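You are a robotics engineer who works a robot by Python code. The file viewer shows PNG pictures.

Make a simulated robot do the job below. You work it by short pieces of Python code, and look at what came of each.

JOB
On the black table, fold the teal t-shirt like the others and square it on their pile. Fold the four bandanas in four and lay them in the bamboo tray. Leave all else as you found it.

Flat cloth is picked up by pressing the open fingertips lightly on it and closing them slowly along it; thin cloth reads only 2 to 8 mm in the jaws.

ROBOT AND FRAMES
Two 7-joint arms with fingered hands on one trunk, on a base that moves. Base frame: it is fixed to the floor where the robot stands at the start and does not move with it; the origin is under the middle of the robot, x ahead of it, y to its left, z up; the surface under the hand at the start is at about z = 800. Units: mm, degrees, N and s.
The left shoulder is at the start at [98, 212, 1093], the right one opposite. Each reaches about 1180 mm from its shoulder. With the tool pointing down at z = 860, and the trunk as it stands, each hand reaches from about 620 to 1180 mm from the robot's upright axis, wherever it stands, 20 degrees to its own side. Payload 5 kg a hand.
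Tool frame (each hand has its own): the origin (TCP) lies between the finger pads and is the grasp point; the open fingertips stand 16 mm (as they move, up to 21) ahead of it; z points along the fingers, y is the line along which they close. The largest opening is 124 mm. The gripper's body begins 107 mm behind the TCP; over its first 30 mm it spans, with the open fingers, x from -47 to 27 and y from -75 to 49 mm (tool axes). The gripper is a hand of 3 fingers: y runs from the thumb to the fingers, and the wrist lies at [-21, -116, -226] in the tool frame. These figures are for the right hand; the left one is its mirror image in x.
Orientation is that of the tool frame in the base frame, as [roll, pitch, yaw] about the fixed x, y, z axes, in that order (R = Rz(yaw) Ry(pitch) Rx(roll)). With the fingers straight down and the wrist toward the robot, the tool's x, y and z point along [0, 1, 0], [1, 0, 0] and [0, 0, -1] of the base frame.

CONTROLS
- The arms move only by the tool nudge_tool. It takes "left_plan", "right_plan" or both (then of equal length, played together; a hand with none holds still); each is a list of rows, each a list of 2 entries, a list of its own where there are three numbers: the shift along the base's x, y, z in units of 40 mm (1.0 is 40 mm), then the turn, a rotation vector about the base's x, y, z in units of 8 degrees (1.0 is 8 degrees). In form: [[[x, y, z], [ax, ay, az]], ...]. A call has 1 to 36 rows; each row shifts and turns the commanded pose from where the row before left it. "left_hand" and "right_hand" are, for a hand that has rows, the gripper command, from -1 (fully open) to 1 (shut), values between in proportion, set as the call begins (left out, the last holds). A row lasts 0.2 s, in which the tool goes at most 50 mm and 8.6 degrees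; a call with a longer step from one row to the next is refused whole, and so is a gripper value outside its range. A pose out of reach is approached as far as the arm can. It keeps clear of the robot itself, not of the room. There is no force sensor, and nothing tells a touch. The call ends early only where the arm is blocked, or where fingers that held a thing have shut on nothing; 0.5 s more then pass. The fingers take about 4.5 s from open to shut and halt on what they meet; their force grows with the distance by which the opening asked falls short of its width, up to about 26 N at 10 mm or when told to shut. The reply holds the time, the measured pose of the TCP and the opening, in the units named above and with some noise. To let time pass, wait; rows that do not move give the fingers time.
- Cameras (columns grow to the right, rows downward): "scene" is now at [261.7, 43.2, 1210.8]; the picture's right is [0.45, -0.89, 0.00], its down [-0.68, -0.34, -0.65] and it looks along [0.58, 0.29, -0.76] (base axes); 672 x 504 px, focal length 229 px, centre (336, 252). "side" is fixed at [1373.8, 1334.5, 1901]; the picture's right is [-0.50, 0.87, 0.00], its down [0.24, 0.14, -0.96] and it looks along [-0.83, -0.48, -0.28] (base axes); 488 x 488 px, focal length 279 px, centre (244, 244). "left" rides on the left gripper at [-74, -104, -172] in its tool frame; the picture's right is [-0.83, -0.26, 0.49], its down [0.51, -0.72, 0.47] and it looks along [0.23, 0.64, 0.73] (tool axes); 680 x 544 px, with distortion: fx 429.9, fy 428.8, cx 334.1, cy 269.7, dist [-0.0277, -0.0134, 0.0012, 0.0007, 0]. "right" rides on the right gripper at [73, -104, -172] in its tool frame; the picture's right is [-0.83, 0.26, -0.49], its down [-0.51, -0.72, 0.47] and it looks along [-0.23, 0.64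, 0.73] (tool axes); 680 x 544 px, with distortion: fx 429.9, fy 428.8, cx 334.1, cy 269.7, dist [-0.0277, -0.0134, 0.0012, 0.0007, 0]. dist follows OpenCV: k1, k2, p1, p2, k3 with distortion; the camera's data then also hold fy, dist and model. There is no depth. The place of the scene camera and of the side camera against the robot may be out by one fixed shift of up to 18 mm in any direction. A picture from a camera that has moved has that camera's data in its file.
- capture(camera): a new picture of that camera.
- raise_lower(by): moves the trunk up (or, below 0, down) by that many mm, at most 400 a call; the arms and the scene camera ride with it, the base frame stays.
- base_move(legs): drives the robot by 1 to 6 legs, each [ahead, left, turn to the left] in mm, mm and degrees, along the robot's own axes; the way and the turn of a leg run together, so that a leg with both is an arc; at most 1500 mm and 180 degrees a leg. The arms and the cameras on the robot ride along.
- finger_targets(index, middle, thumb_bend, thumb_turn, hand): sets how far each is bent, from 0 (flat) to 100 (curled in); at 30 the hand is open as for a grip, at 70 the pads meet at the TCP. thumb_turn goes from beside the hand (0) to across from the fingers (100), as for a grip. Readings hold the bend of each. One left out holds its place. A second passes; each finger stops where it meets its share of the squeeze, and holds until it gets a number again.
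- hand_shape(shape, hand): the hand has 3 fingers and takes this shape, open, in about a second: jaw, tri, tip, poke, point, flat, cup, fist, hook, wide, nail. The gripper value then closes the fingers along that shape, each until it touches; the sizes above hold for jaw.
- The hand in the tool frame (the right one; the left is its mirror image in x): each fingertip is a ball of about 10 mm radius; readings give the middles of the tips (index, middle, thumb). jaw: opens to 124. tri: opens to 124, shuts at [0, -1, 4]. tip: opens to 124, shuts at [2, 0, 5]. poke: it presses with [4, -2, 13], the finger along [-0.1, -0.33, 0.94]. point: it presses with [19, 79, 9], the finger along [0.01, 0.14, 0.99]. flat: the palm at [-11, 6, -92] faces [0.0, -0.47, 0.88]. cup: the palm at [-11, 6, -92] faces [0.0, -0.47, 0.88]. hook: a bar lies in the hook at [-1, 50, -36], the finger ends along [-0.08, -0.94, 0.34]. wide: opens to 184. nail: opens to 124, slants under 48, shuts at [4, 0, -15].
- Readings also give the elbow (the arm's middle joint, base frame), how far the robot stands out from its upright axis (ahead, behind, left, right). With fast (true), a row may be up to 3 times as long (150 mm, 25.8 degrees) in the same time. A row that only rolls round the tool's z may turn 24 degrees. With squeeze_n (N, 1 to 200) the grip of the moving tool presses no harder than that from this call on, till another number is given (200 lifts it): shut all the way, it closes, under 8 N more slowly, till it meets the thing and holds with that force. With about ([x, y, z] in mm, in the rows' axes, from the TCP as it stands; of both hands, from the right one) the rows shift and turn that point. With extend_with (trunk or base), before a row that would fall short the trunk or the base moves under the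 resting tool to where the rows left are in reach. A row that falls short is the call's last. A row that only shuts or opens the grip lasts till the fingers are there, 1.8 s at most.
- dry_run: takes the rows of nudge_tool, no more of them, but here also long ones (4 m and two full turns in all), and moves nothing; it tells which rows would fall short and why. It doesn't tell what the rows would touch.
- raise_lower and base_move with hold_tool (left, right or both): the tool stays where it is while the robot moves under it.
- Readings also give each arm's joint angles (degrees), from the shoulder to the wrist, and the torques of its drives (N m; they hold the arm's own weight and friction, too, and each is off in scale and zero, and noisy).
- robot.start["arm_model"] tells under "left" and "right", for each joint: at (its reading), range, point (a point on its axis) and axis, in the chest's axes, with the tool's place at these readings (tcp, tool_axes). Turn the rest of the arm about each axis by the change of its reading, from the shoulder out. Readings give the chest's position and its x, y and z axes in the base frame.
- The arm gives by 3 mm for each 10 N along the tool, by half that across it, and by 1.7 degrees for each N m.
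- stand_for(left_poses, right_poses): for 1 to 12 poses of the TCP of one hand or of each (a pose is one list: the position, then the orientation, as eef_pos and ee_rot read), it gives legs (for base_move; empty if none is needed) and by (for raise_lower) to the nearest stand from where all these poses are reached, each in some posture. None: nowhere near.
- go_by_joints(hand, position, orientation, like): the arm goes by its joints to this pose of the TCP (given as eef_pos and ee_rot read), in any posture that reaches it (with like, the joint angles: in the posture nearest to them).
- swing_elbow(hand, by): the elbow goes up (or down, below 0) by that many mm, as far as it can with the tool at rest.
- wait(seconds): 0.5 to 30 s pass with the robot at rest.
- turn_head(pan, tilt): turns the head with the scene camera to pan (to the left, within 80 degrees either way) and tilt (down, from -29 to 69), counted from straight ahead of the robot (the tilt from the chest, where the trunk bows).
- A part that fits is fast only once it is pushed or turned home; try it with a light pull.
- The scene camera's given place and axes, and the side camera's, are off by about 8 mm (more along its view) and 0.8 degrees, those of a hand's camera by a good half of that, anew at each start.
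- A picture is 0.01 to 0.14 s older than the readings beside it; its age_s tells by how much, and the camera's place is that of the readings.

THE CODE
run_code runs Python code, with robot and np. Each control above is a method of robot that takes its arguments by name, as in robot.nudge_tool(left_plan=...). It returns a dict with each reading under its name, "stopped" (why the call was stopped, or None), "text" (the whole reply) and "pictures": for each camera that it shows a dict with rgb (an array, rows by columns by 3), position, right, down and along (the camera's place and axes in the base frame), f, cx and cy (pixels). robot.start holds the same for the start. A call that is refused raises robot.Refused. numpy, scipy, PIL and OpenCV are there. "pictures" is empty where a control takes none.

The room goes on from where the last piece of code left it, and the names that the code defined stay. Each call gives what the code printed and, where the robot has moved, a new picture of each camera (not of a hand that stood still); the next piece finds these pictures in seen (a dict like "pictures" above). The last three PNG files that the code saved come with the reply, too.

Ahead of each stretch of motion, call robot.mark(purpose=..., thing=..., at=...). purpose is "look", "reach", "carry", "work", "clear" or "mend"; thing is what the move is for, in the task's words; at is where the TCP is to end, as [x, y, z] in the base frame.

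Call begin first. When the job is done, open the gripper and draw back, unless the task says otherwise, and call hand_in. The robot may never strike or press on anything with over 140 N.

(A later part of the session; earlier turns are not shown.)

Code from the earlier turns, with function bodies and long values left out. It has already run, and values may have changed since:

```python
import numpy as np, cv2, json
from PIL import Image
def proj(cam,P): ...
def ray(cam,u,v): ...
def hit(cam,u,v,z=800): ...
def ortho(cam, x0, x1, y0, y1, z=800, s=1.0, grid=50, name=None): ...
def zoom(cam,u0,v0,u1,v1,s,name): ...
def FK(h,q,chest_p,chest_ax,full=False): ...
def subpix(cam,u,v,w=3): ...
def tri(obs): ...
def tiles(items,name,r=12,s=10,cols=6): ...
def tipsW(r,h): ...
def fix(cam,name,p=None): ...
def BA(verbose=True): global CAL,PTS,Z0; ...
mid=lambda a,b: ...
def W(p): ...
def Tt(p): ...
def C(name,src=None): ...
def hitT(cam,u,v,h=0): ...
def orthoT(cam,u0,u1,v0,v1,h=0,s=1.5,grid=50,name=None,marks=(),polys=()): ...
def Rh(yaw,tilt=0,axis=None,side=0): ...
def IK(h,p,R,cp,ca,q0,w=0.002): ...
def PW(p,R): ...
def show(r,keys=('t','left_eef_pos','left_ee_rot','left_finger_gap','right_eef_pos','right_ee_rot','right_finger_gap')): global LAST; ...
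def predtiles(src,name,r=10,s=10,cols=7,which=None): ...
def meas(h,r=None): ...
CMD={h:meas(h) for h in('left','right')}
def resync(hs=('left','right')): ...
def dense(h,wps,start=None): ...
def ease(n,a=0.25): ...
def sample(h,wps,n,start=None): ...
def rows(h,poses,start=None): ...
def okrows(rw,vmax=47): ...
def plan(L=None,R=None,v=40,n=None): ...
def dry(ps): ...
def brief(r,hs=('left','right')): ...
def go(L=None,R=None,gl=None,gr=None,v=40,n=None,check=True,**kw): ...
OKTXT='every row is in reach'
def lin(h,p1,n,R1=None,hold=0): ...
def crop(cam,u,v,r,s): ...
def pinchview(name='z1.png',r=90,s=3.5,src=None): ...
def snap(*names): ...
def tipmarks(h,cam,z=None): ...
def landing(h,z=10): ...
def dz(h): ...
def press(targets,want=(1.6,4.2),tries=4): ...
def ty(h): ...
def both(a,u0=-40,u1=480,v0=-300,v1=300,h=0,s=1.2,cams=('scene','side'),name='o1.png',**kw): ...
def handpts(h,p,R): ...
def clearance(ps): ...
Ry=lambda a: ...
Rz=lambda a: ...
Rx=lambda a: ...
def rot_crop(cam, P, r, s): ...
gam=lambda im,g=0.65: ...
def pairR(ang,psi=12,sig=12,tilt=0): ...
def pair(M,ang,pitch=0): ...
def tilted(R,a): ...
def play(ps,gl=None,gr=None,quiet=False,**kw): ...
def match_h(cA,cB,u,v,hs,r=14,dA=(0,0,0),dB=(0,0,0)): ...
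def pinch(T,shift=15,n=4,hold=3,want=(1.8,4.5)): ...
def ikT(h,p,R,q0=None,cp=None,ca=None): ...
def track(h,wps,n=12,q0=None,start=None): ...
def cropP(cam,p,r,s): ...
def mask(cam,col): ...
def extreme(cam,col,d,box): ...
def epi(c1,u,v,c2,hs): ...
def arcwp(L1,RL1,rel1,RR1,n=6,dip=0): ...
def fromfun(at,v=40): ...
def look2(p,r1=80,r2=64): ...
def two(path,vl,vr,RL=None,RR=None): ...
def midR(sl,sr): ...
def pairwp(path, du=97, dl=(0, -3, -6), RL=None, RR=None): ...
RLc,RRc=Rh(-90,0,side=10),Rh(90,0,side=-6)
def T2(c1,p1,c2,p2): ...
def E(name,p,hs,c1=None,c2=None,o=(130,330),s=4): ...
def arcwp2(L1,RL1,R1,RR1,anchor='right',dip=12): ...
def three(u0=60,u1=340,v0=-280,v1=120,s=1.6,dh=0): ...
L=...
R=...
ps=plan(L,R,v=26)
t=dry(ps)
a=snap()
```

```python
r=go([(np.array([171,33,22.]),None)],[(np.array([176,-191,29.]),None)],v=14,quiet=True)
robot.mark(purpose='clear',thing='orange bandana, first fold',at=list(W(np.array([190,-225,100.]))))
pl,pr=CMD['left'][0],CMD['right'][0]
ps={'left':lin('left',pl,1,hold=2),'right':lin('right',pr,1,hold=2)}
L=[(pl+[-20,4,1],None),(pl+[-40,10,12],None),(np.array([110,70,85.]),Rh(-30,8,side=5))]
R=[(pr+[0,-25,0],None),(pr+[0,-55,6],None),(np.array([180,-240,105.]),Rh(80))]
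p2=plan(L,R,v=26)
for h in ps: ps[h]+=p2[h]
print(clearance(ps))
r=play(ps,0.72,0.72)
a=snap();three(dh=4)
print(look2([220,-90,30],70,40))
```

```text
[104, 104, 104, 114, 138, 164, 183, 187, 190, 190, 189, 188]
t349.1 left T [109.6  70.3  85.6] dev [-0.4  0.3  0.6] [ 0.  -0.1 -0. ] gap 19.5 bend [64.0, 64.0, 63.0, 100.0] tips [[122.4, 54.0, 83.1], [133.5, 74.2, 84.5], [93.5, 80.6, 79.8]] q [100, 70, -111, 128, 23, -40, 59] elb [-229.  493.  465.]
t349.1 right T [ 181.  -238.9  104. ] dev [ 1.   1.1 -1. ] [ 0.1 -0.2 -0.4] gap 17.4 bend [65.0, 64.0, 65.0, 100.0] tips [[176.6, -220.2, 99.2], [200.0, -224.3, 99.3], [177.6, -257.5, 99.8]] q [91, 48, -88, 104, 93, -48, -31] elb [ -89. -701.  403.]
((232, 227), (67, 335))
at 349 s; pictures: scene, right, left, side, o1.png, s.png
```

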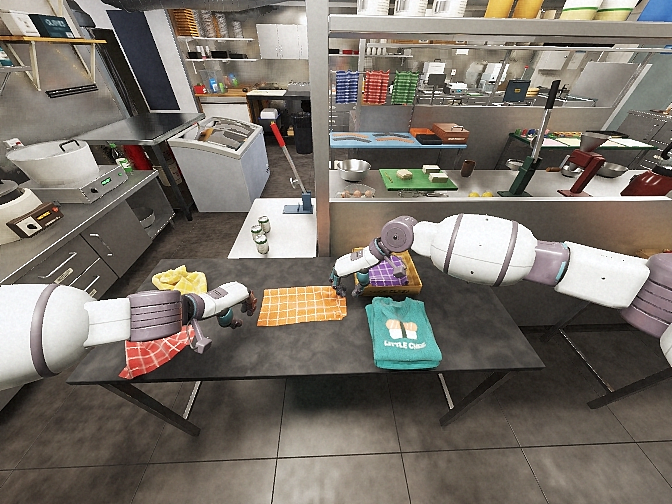

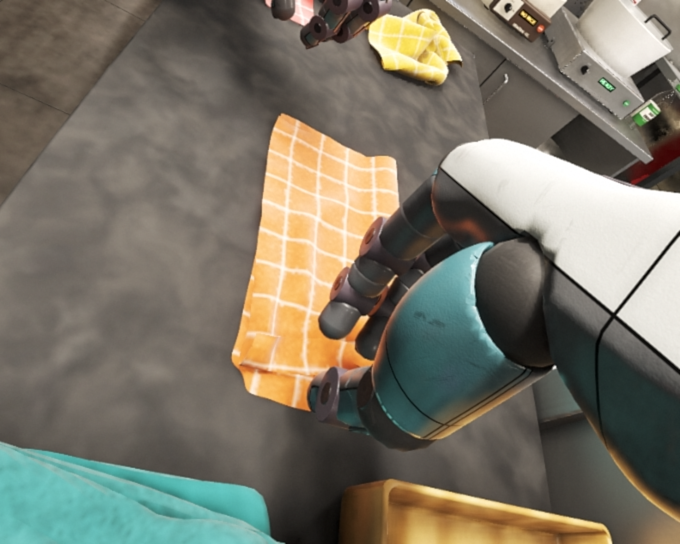

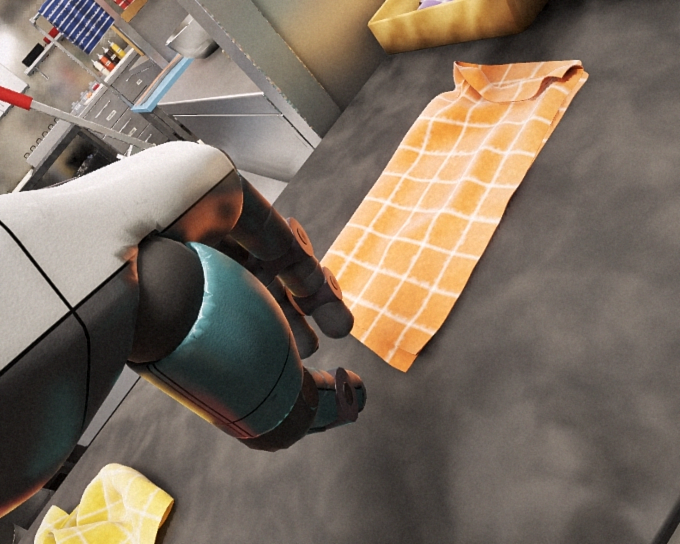

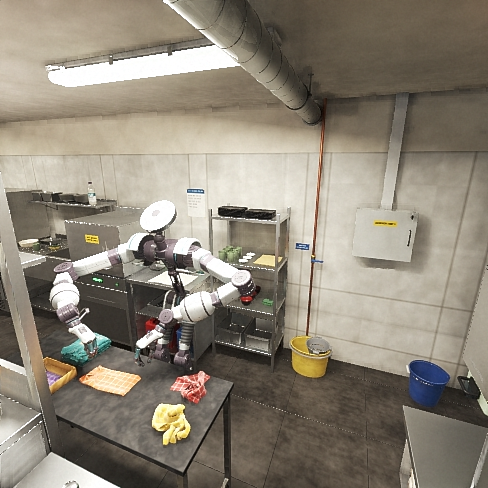

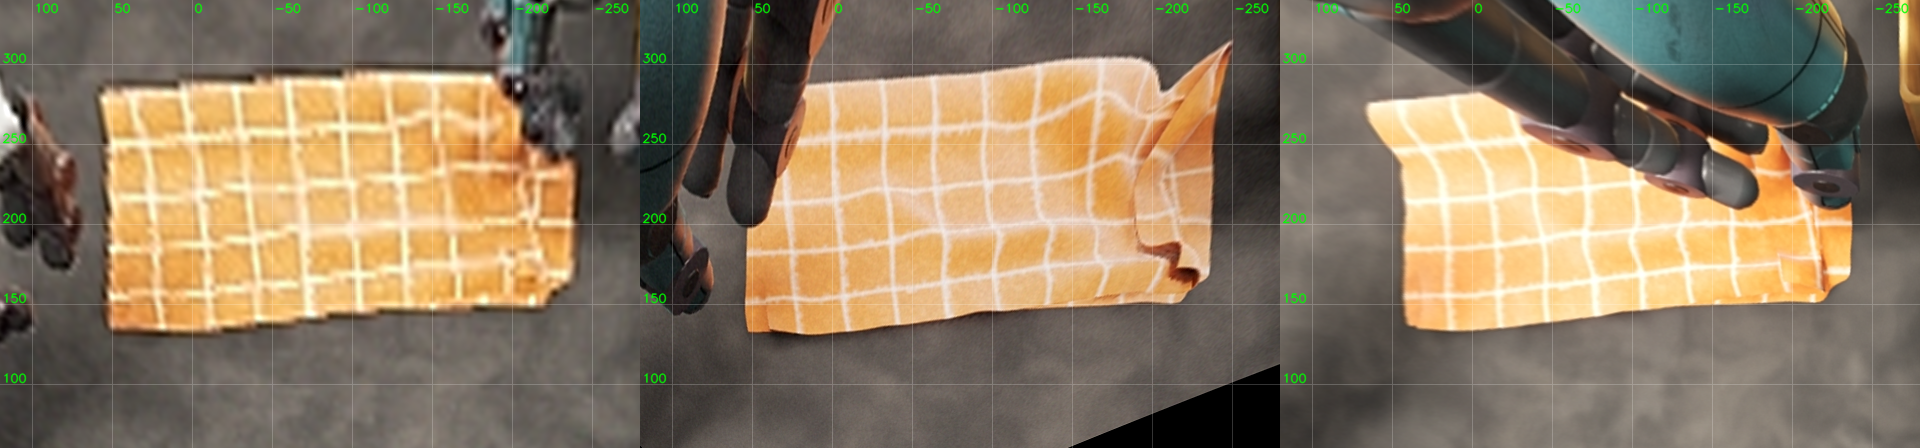

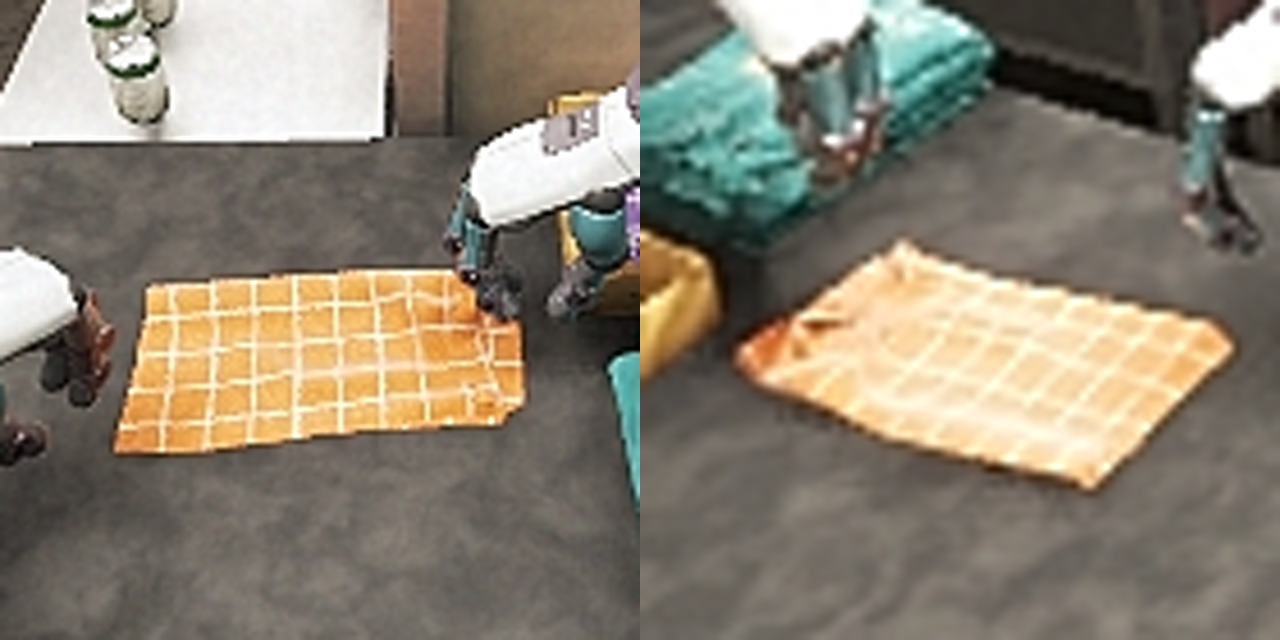

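```python
robot.mark(purpose='work',thing='stroke the orange bandana\'s turned edge flat',at=list(W(np.array([197,-232,24.]))))
Rb=Rh(88,3)
ps=plan(None,[(np.array([195,-185,70.]),Rb),(np.array([197,-170,35.]),None)],v=30)
ps['right']+=[(np.array(p,float),Rb) for p in([197,-172,26],[197,-178,22.5],[197,-192,22.5],[197,-206,22.5],[197,-220,22.5],[197,-230,24],[198,-234,36],[200,-228,60],[205,-212,85],[208,-200,95])]
t=dry(ps);assert t.lower().startswith(OKTXT),t
r=play(ps)
a=snap();three(dh=4)
Image.fromarray(np.hstack([crop(a['left'],510,100,90,4),crop(a['right'],290,420,120,3)])).save('h.png')
```

```text
t352.5 right T [ 208.9 -198.8   94.2] dev [ 0.9  1.2 -0.8] [ 0.2 -0.   0.1] gap 17.4 bend [65.0, 64.0, 65.0, 100.0] tips [[201.8, -180.7, 90.4], [225.6, -181.4, 90.4], [208.3, -217.5, 89.0]] q [89, 42, -85, 95, 102, -51, -46] elb [ -60. -660.  381.]
at 352 s; pictures: scene, right, side, o1.png, h.png
```

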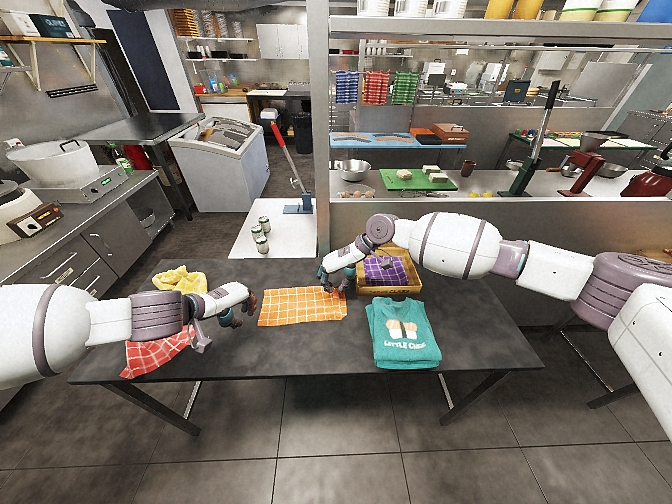

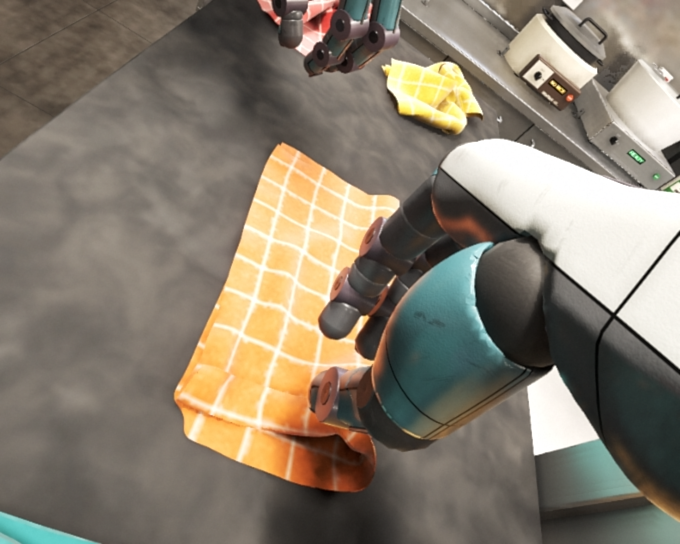

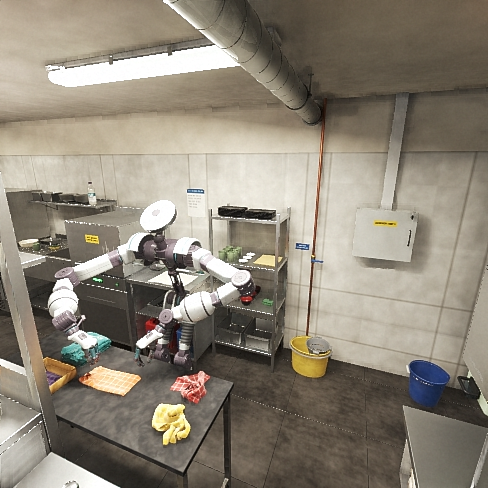

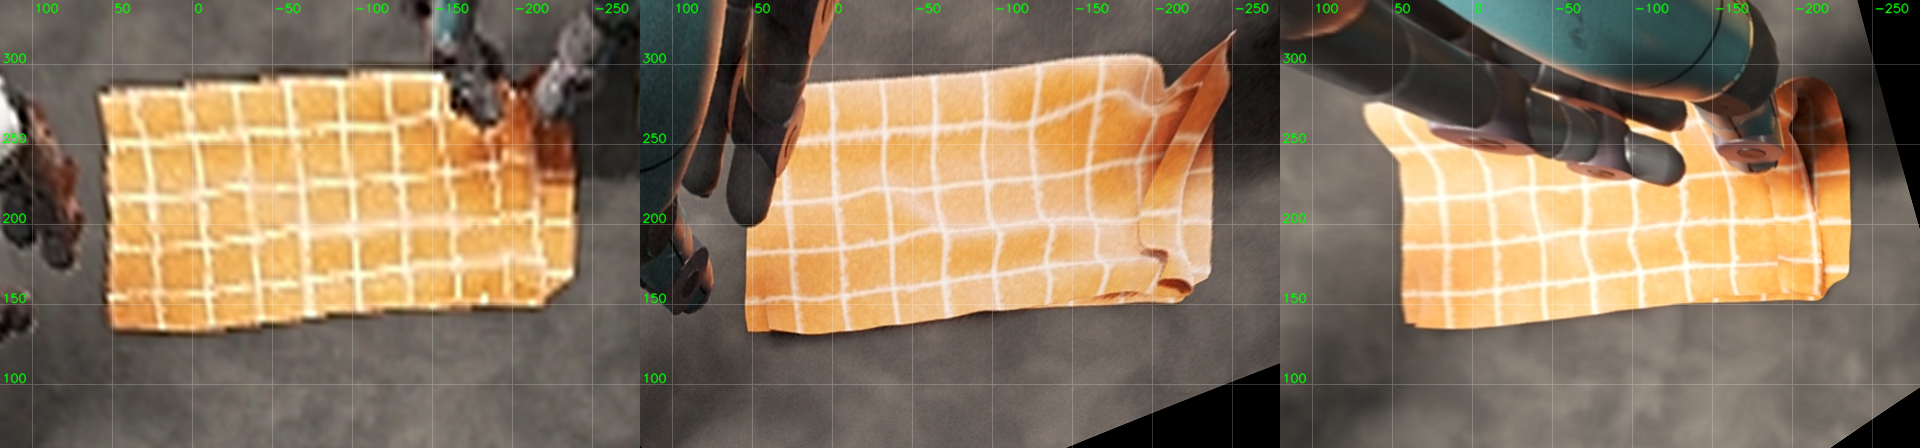

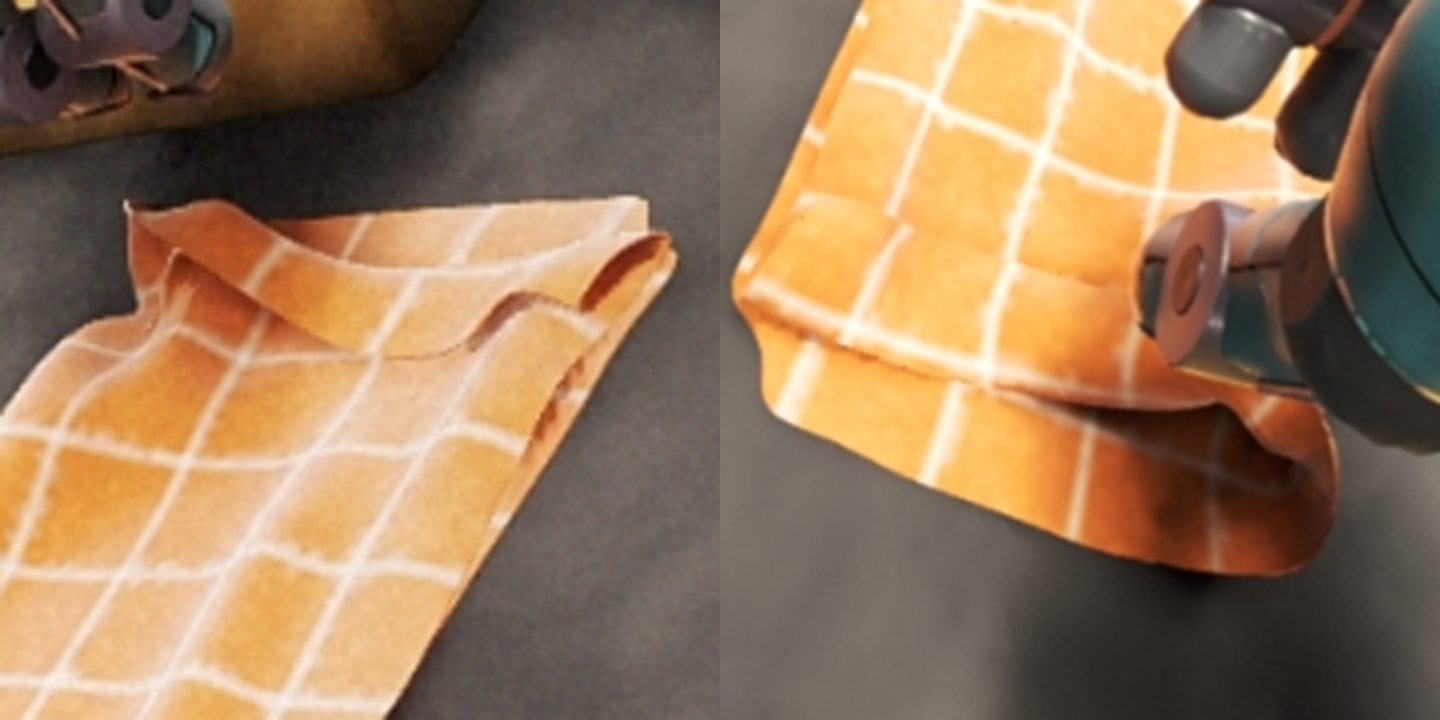

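```python
def mid_approach(uL,vL,uR,vR,thing):
    RL,RR=Rh(-90,1,side=2),Rh(90,1,side=0)
    l0,r0=CMD['left'][0],CMD['right'][0]
    L=[(np.array([uL-25,(l0[1]+vL)/2+30,85.]),Rh(-62)),(np.array([uL-4,vL+24,68.]),Rh(-88,1,side=2)),(np.array([uL,vL,42.]),RL)]
    R=[(np.array([uR-8,(r0[1]+vR)/2,95.]),None if CMD['right'][1][1,1]>.9 else Rh(62,4)),(np.array([uR,vR-16,75.]),Rh(88,1)),(np.array([uR,vR,50.]),RR)]
    ps=plan(L,R,v=34);print(len(ps['left']),clearance(ps));assert min(clearance(ps))>10
    t=dry(ps);assert t.lower().startswith(OKTXT),t
    robot.mark(purpose='reach',thing=thing+', middle line',at=list(W(np.array([uR,vR,18.]))))
    r=play(ps,0.17,0.17)
    a=snap('left','right')
    Image.fromarray(np.hstack([orthoT(C('left',a),uL-70,uR+70,vL-170,vL+170,h=0,s=2,grid=20,marks=landing('left')),orthoT(C('right',a),uL-70,uR+70,vL-170,vL+170,h=8,s=2,grid=20,marks=landing('right'))])).save('o1.png')
    return a
a=mid_approach(166,-96,266,-90,'orange bandana')
```

```text
10 [150, 134, 110, 85, 62, 46, 37, 26, 22, 22]
t355.1 left T [165.4 -96.2  41.7] dev [-0.6 -0.2 -0.3] [ 0.  -0.1  0. ] gap 49.8 bend [53.0, 54.0, 55.0, 100.0] tips [[157.5, -131.4, 36.6], [180.2, -130.8, 37.9], [165.4, -60.6, 38.0]] q [103, 42, -112, 100, 110, -34, -51] elb [-47. 352. 458.]
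t355.1 right T [266.9 -88.9  49.1] dev [ 0.9  1.1 -0.9] [ 0.1 -0.  -0. ] gap 49.1 bend [53.0, 53.0, 55.0, 100.0] tips [[257.7, -54.2, 44.4], [283.0, -53.0, 45.0], [267.2, -124.4, 43.9]] q [89, 25, -87, 77, 101, -52, -48] elb [   2. -538.  356.]
at 355 s; pictures: scene, right, left, side, o1.png
```

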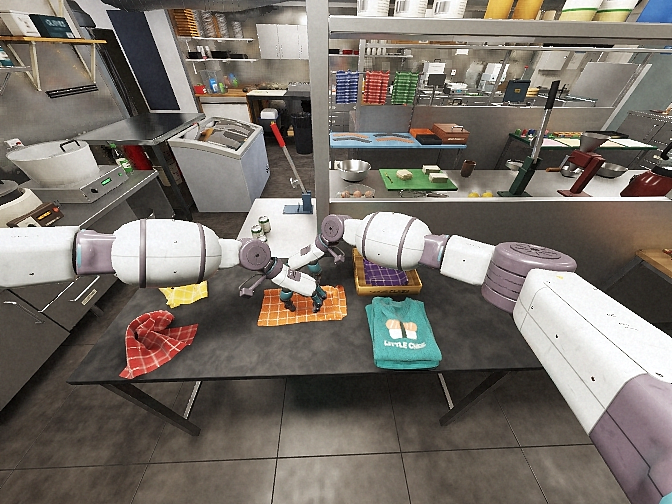

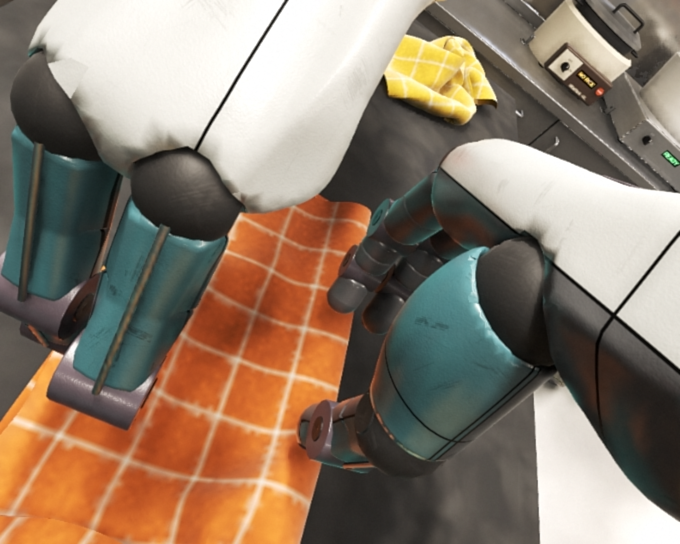

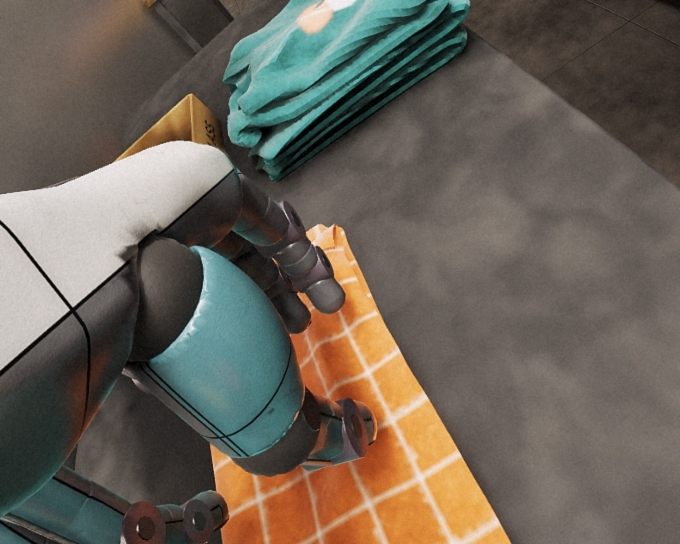

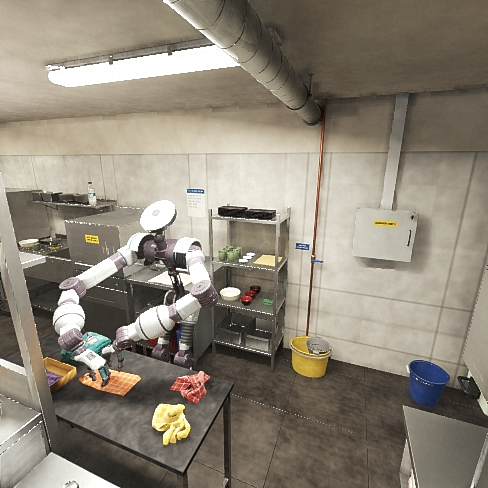

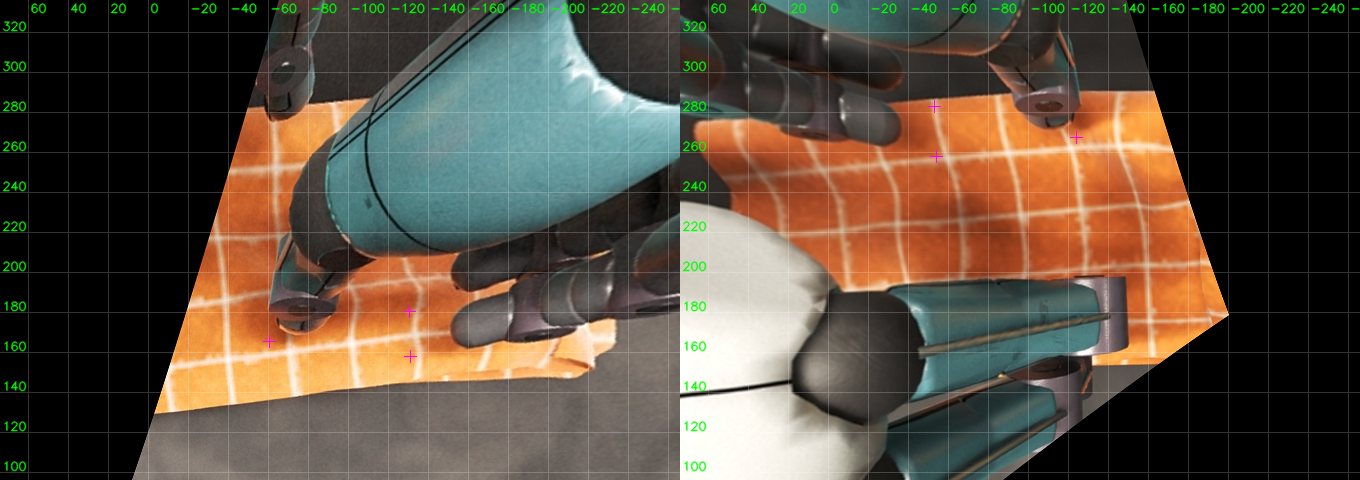

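```python
RL,RR=Rh(-90,1,side=2),Rh(90,1,side=0)
r=pinch({'left':(np.array([164,-98,9.3]),RL,0),'right':(np.array([261,-91,16.]),RR,0)},shift=0,n=1,hold=3,want=(2.0,5.5))
a=snap('left','right')
Image.fromarray(np.hstack([crop(a['left'],365,370,130,2.6),crop(a['right'],315,370,130,2.6)])).save('h.png')
```

```text
{'left': (np.float64(9.3), np.float64(2.3)), 'right': (np.float64(16.0), np.float64(2.6))}
t356.4 left T [163.4 -98.2  11.6] dev [-0.6 -0.2  2.3] [ 0.1 -0.2  0. ] gap 50.3 bend [53.0, 54.0, 55.0, 100.0] tips [[155.5, -133.4, 6.4], [178.2, -132.7, 7.8], [163.4, -62.5, 7.9]] q [101, 41, -113, 98, 110, -32, -52] elb [-44. 344. 443.]
t356.4 right T [261.7 -89.7  18.6] dev [0.7 1.3 2.6] [-0.1 -0.1 -0. ] gap 49.7 bend [53.0, 53.0, 55.0, 100.0] tips [[252.5, -55.0, 13.7], [277.8, -53.9, 14.4], [262.1, -125.3, 13.5]] q [86, 24, -87, 76, 100, -50, -50] elb [  -2. -533.  340.]
t359.7 left T [164.1 -98.7  12.3] dev [ 0.1 -0.7  3. ] [ 0.  -0.3  0.1] gap 0.0 bend [70.0, 71.0, 69.0, 100.0] tips [[157.1, -103.7, 7.6], [180.7, -101.5, 8.1], [165.1, -83.9, 8.5]] q [101, 41, -113, 98, 110, -32, -52] elb [-44. 344. 443.]
t359.7 right T [261.8 -89.4  18.6] dev [0.8 1.6 2.6] [ 0.1 -0.1 -0. ] gap 0.0 bend [70.0, 72.0, 69.0, 100.0] tips [[251.4, -84.4, 13.8], [276.5, -87.2, 14.9], [260.9, -101.9, 14.1]] q [86, 24, -87, 76, 100, -50, -50] elb [  -3. -533.  339.]
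at 360 s; pictures: scene, right, left, side, h.png
```

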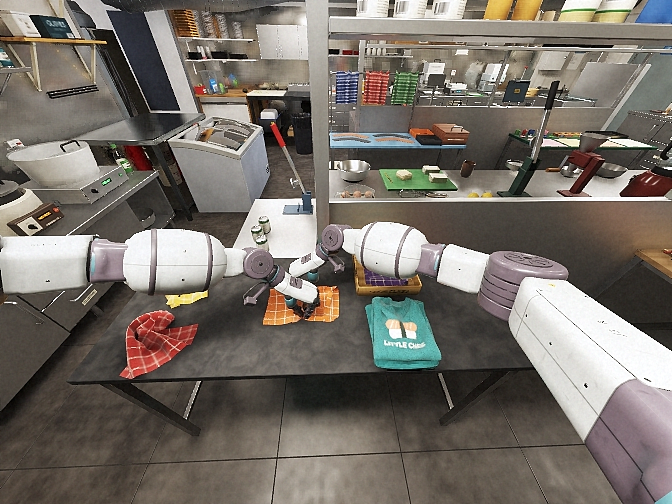

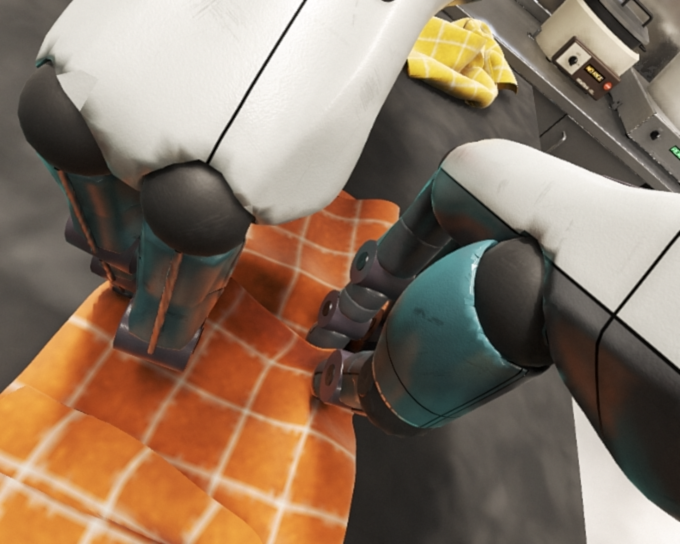

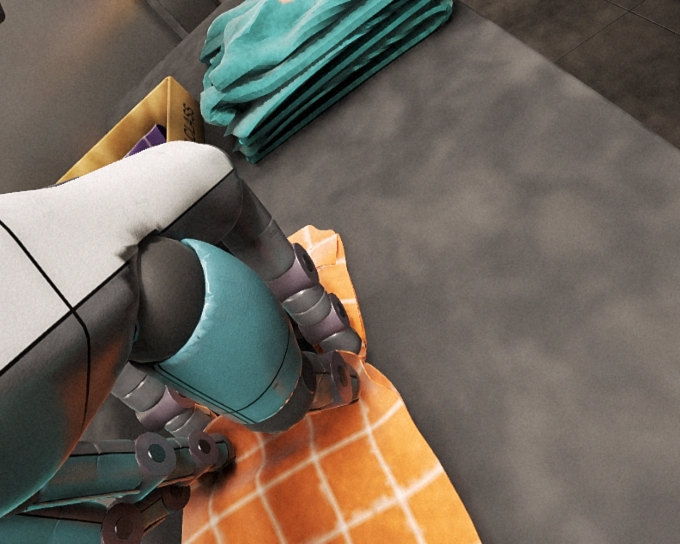

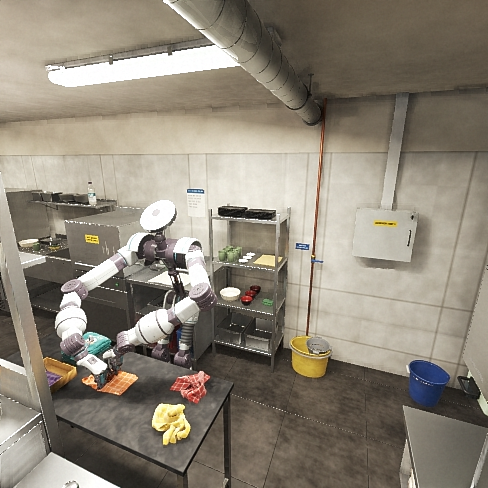

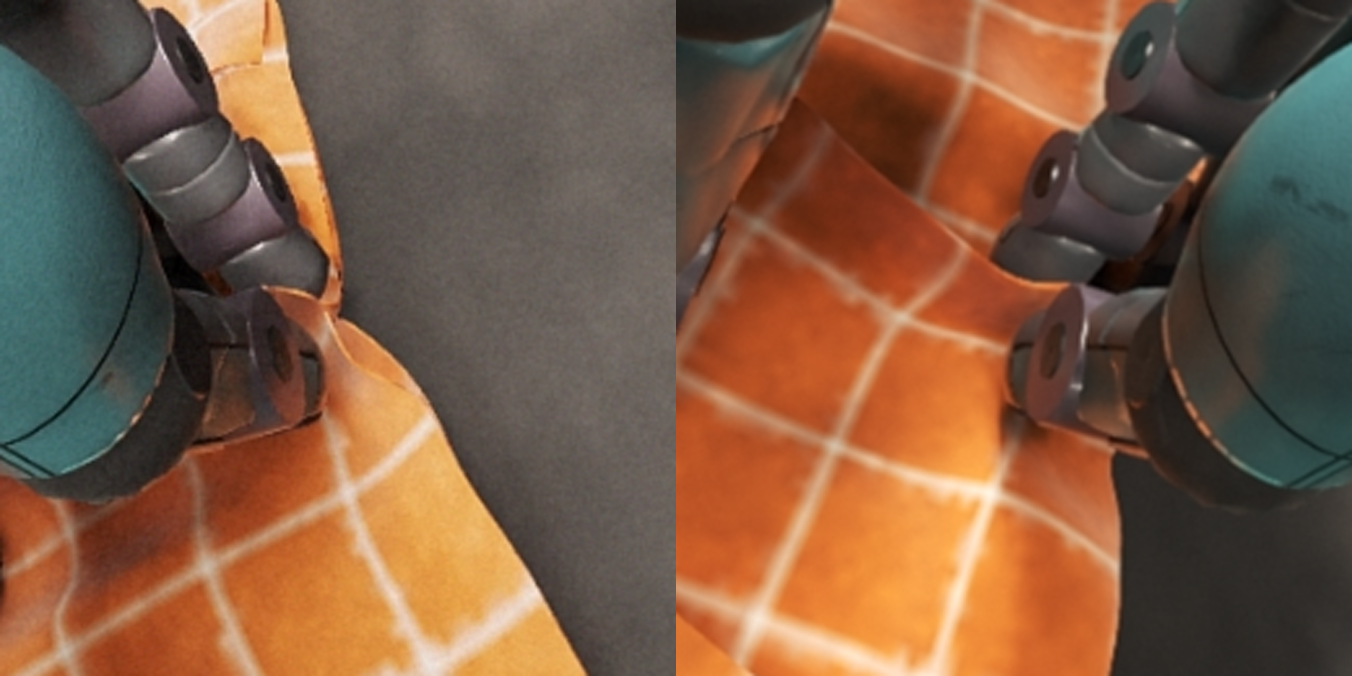

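```python
L,R=pairwp([(262,-91,70),(285,-105,142),(335,-140,185)],RL=RLc,RR=RRc)
ps=plan(L,R,v=30);assert min(clearance(ps))>10
t=dry(ps);assert t.lower().startswith(OKTXT),t
robot.mark(purpose='work',thing='second fold of the orange bandana',at=list(W(R[-1][0])))
r=play(ps)
a=snap()
print(look2([275,-140,100],55,40))
Image.fromarray(np.hstack([crop(a['left'],400,410,130,2.6),crop(a['right'],220,390,170,2)[:676,:676]])).save('h.png')
```

```text
t362.0 left T [ 238.1 -142.9  180.4] dev [0.1 0.1 1.4] [-0.1 -0.2 -0.3] gap 0.0 bend [70.0, 71.0, 69.0, 100.0] tips [[231.8, -147.8, 174.7], [255.1, -145.8, 178.5], [239.6, -128.1, 177.0]] q [114, 38, -109, 99, 108, -38, -44] elb [-22. 323. 532.]
t362.0 right T [ 335.4 -138.   185. ] dev [0.4 2.  0. ] [ 0.1  0.1 -0.1] gap 0.0 bend [70.0, 72.0, 69.0, 100.0] tips [[325.6, -133.1, 177.9], [351.0, -138.4, 183.8], [334.7, -150.3, 180.4]] q [97, 28, -83, 77, 103, -59, -50] elb [  13. -561.  426.]
((261, 216), (49, 328))
at 362 s; pictures: scene, right, left, side, s.png, h.png
```

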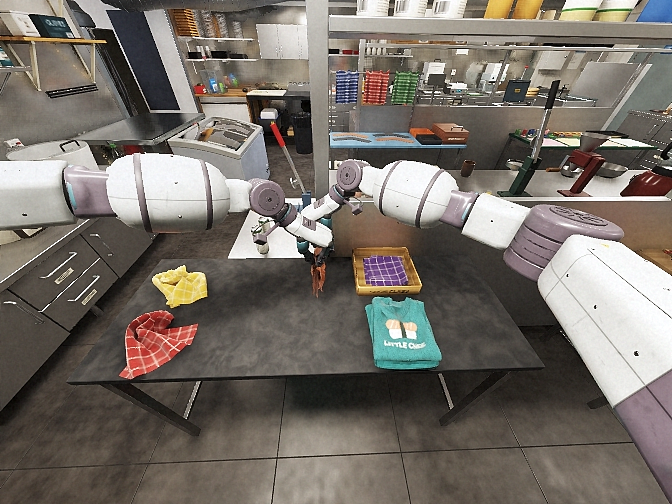

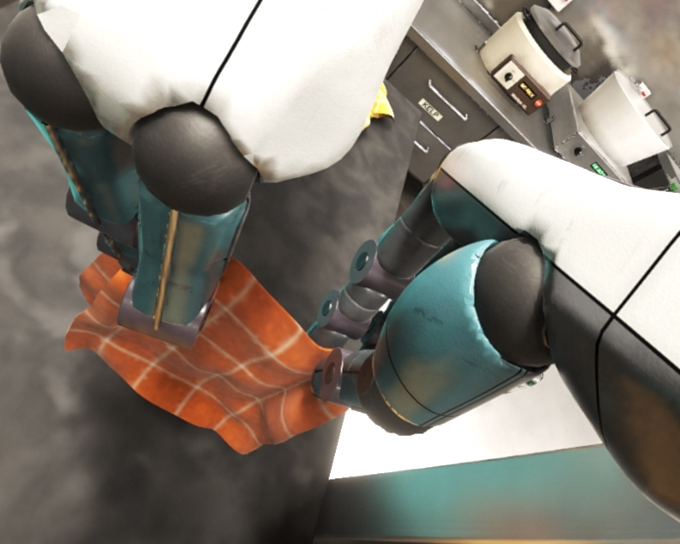

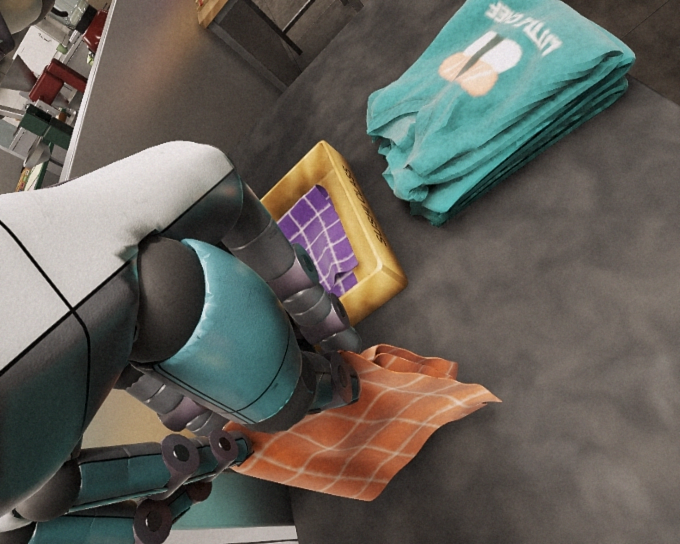

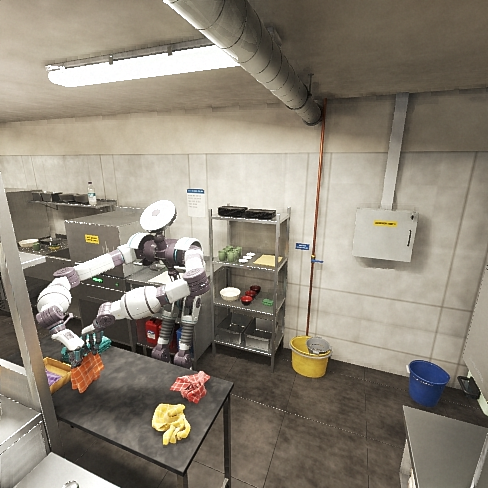

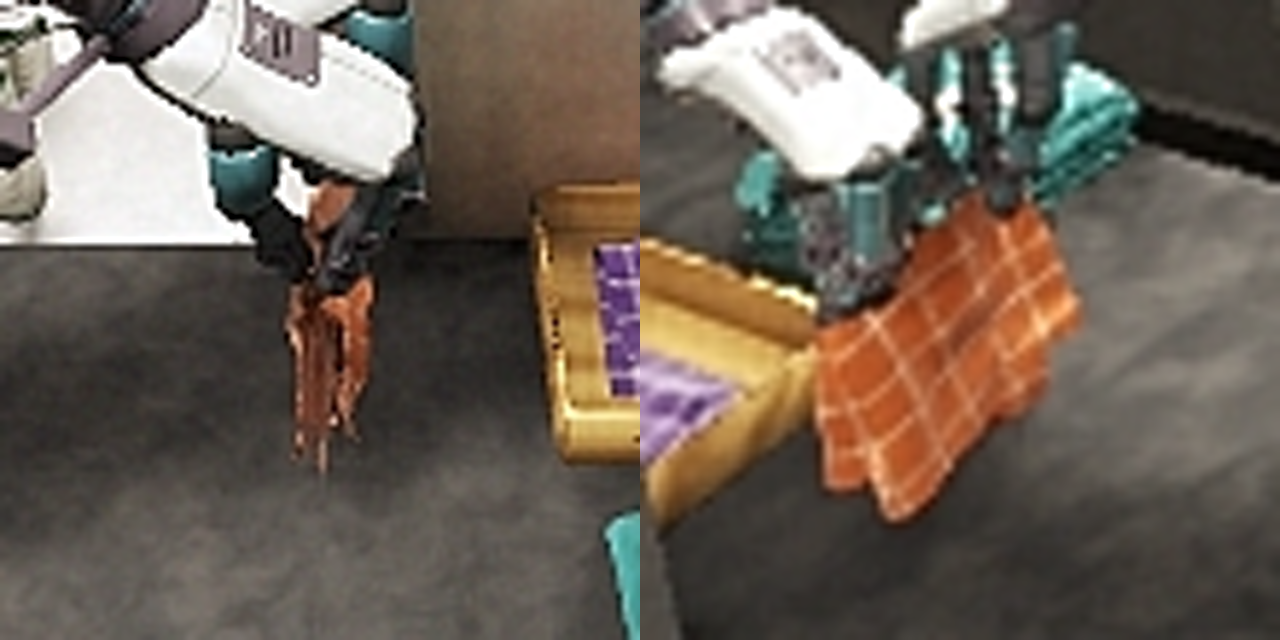

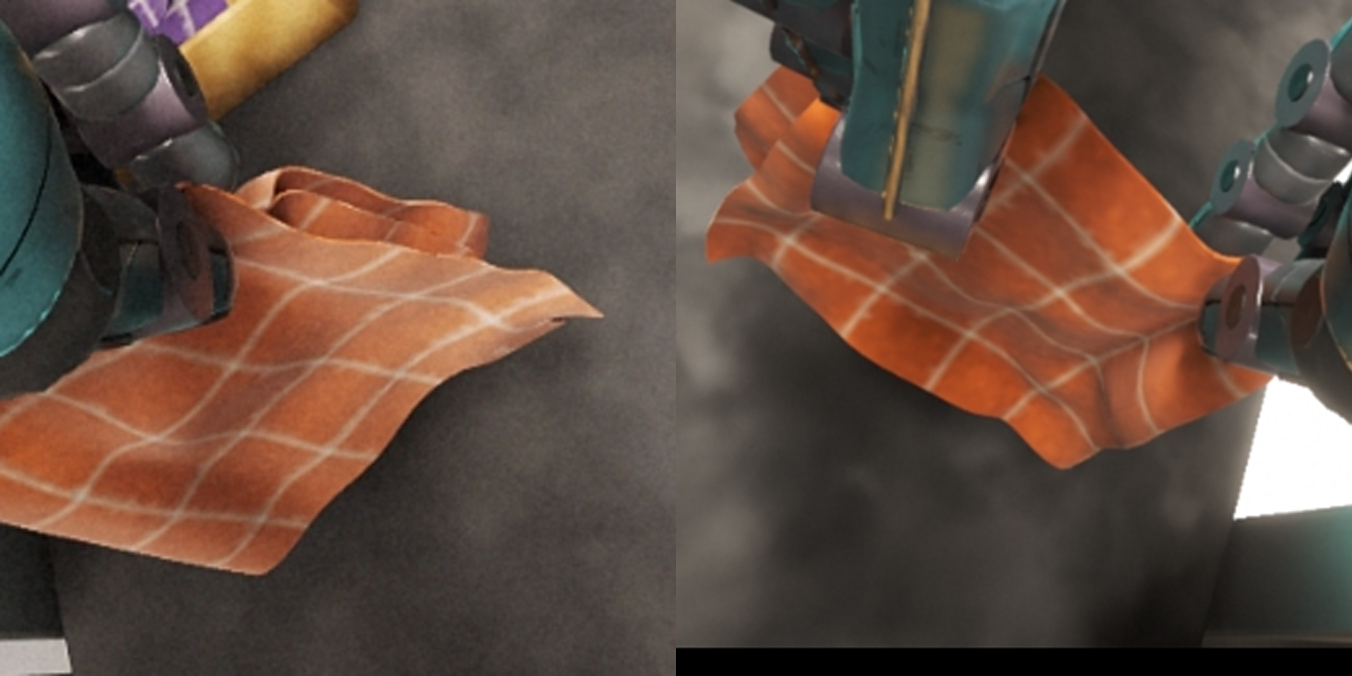

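```python
L,R=pairwp([(385,-212,165),(403,-280,142),(404,-345,120),(404,-402,86),(404,-446,54)])
ps=plan(L,R,v=30);assert min(clearance(ps))>10
t=dry(ps);assert t.lower().startswith(OKTXT),t
robot.mark(purpose='carry',thing='folded orange bandana into the bamboo tray',at=list(W(R[-1][0])))
r=play(ps)
a=snap()
print(look2([360,-390,40],45,30))
Image.fromarray(np.hstack([orthoT(C('scene',a),220,500,-540,-240,h=25,s=2),orthoT(C('left',a),220,500,-540,-240,h=22,s=2),orthoT(C('right',a),220,500,-540,-240,h=30,s=2)])).save('o1.png')
```

```text
t365.9 left T [ 306.6 -448.3   48.5] dev [-0.4  0.7  0.5] [-0.1 -0.2 -0.2] gap 0.0 bend [70.0, 71.0, 69.0, 100.0] tips [[300.3, -453.1, 42.8], [323.6, -451.1, 46.6], [308.1, -433.5, 45.1]] q [100, -1, -108, 58, 110, -34, -46] elb [ 50.   9. 424.]
t365.9 right T [ 404.3 -444.1   53.2] dev [ 0.3  1.9 -0.8] [ 0.   0.1 -0.1] gap 0.0 bend [70.0, 72.0, 69.0, 100.0] tips [[394.5, -439.1, 46.1], [419.9, -444.4, 52.0], [403.6, -456.4, 48.6]] q [88, 34, -76, 46, 114, -70, -91] elb [ -29. -610.  371.]
((337, 220), (11, 346))
at 366 s; pictures: scene, right, left, side, s.png, o1.png
```

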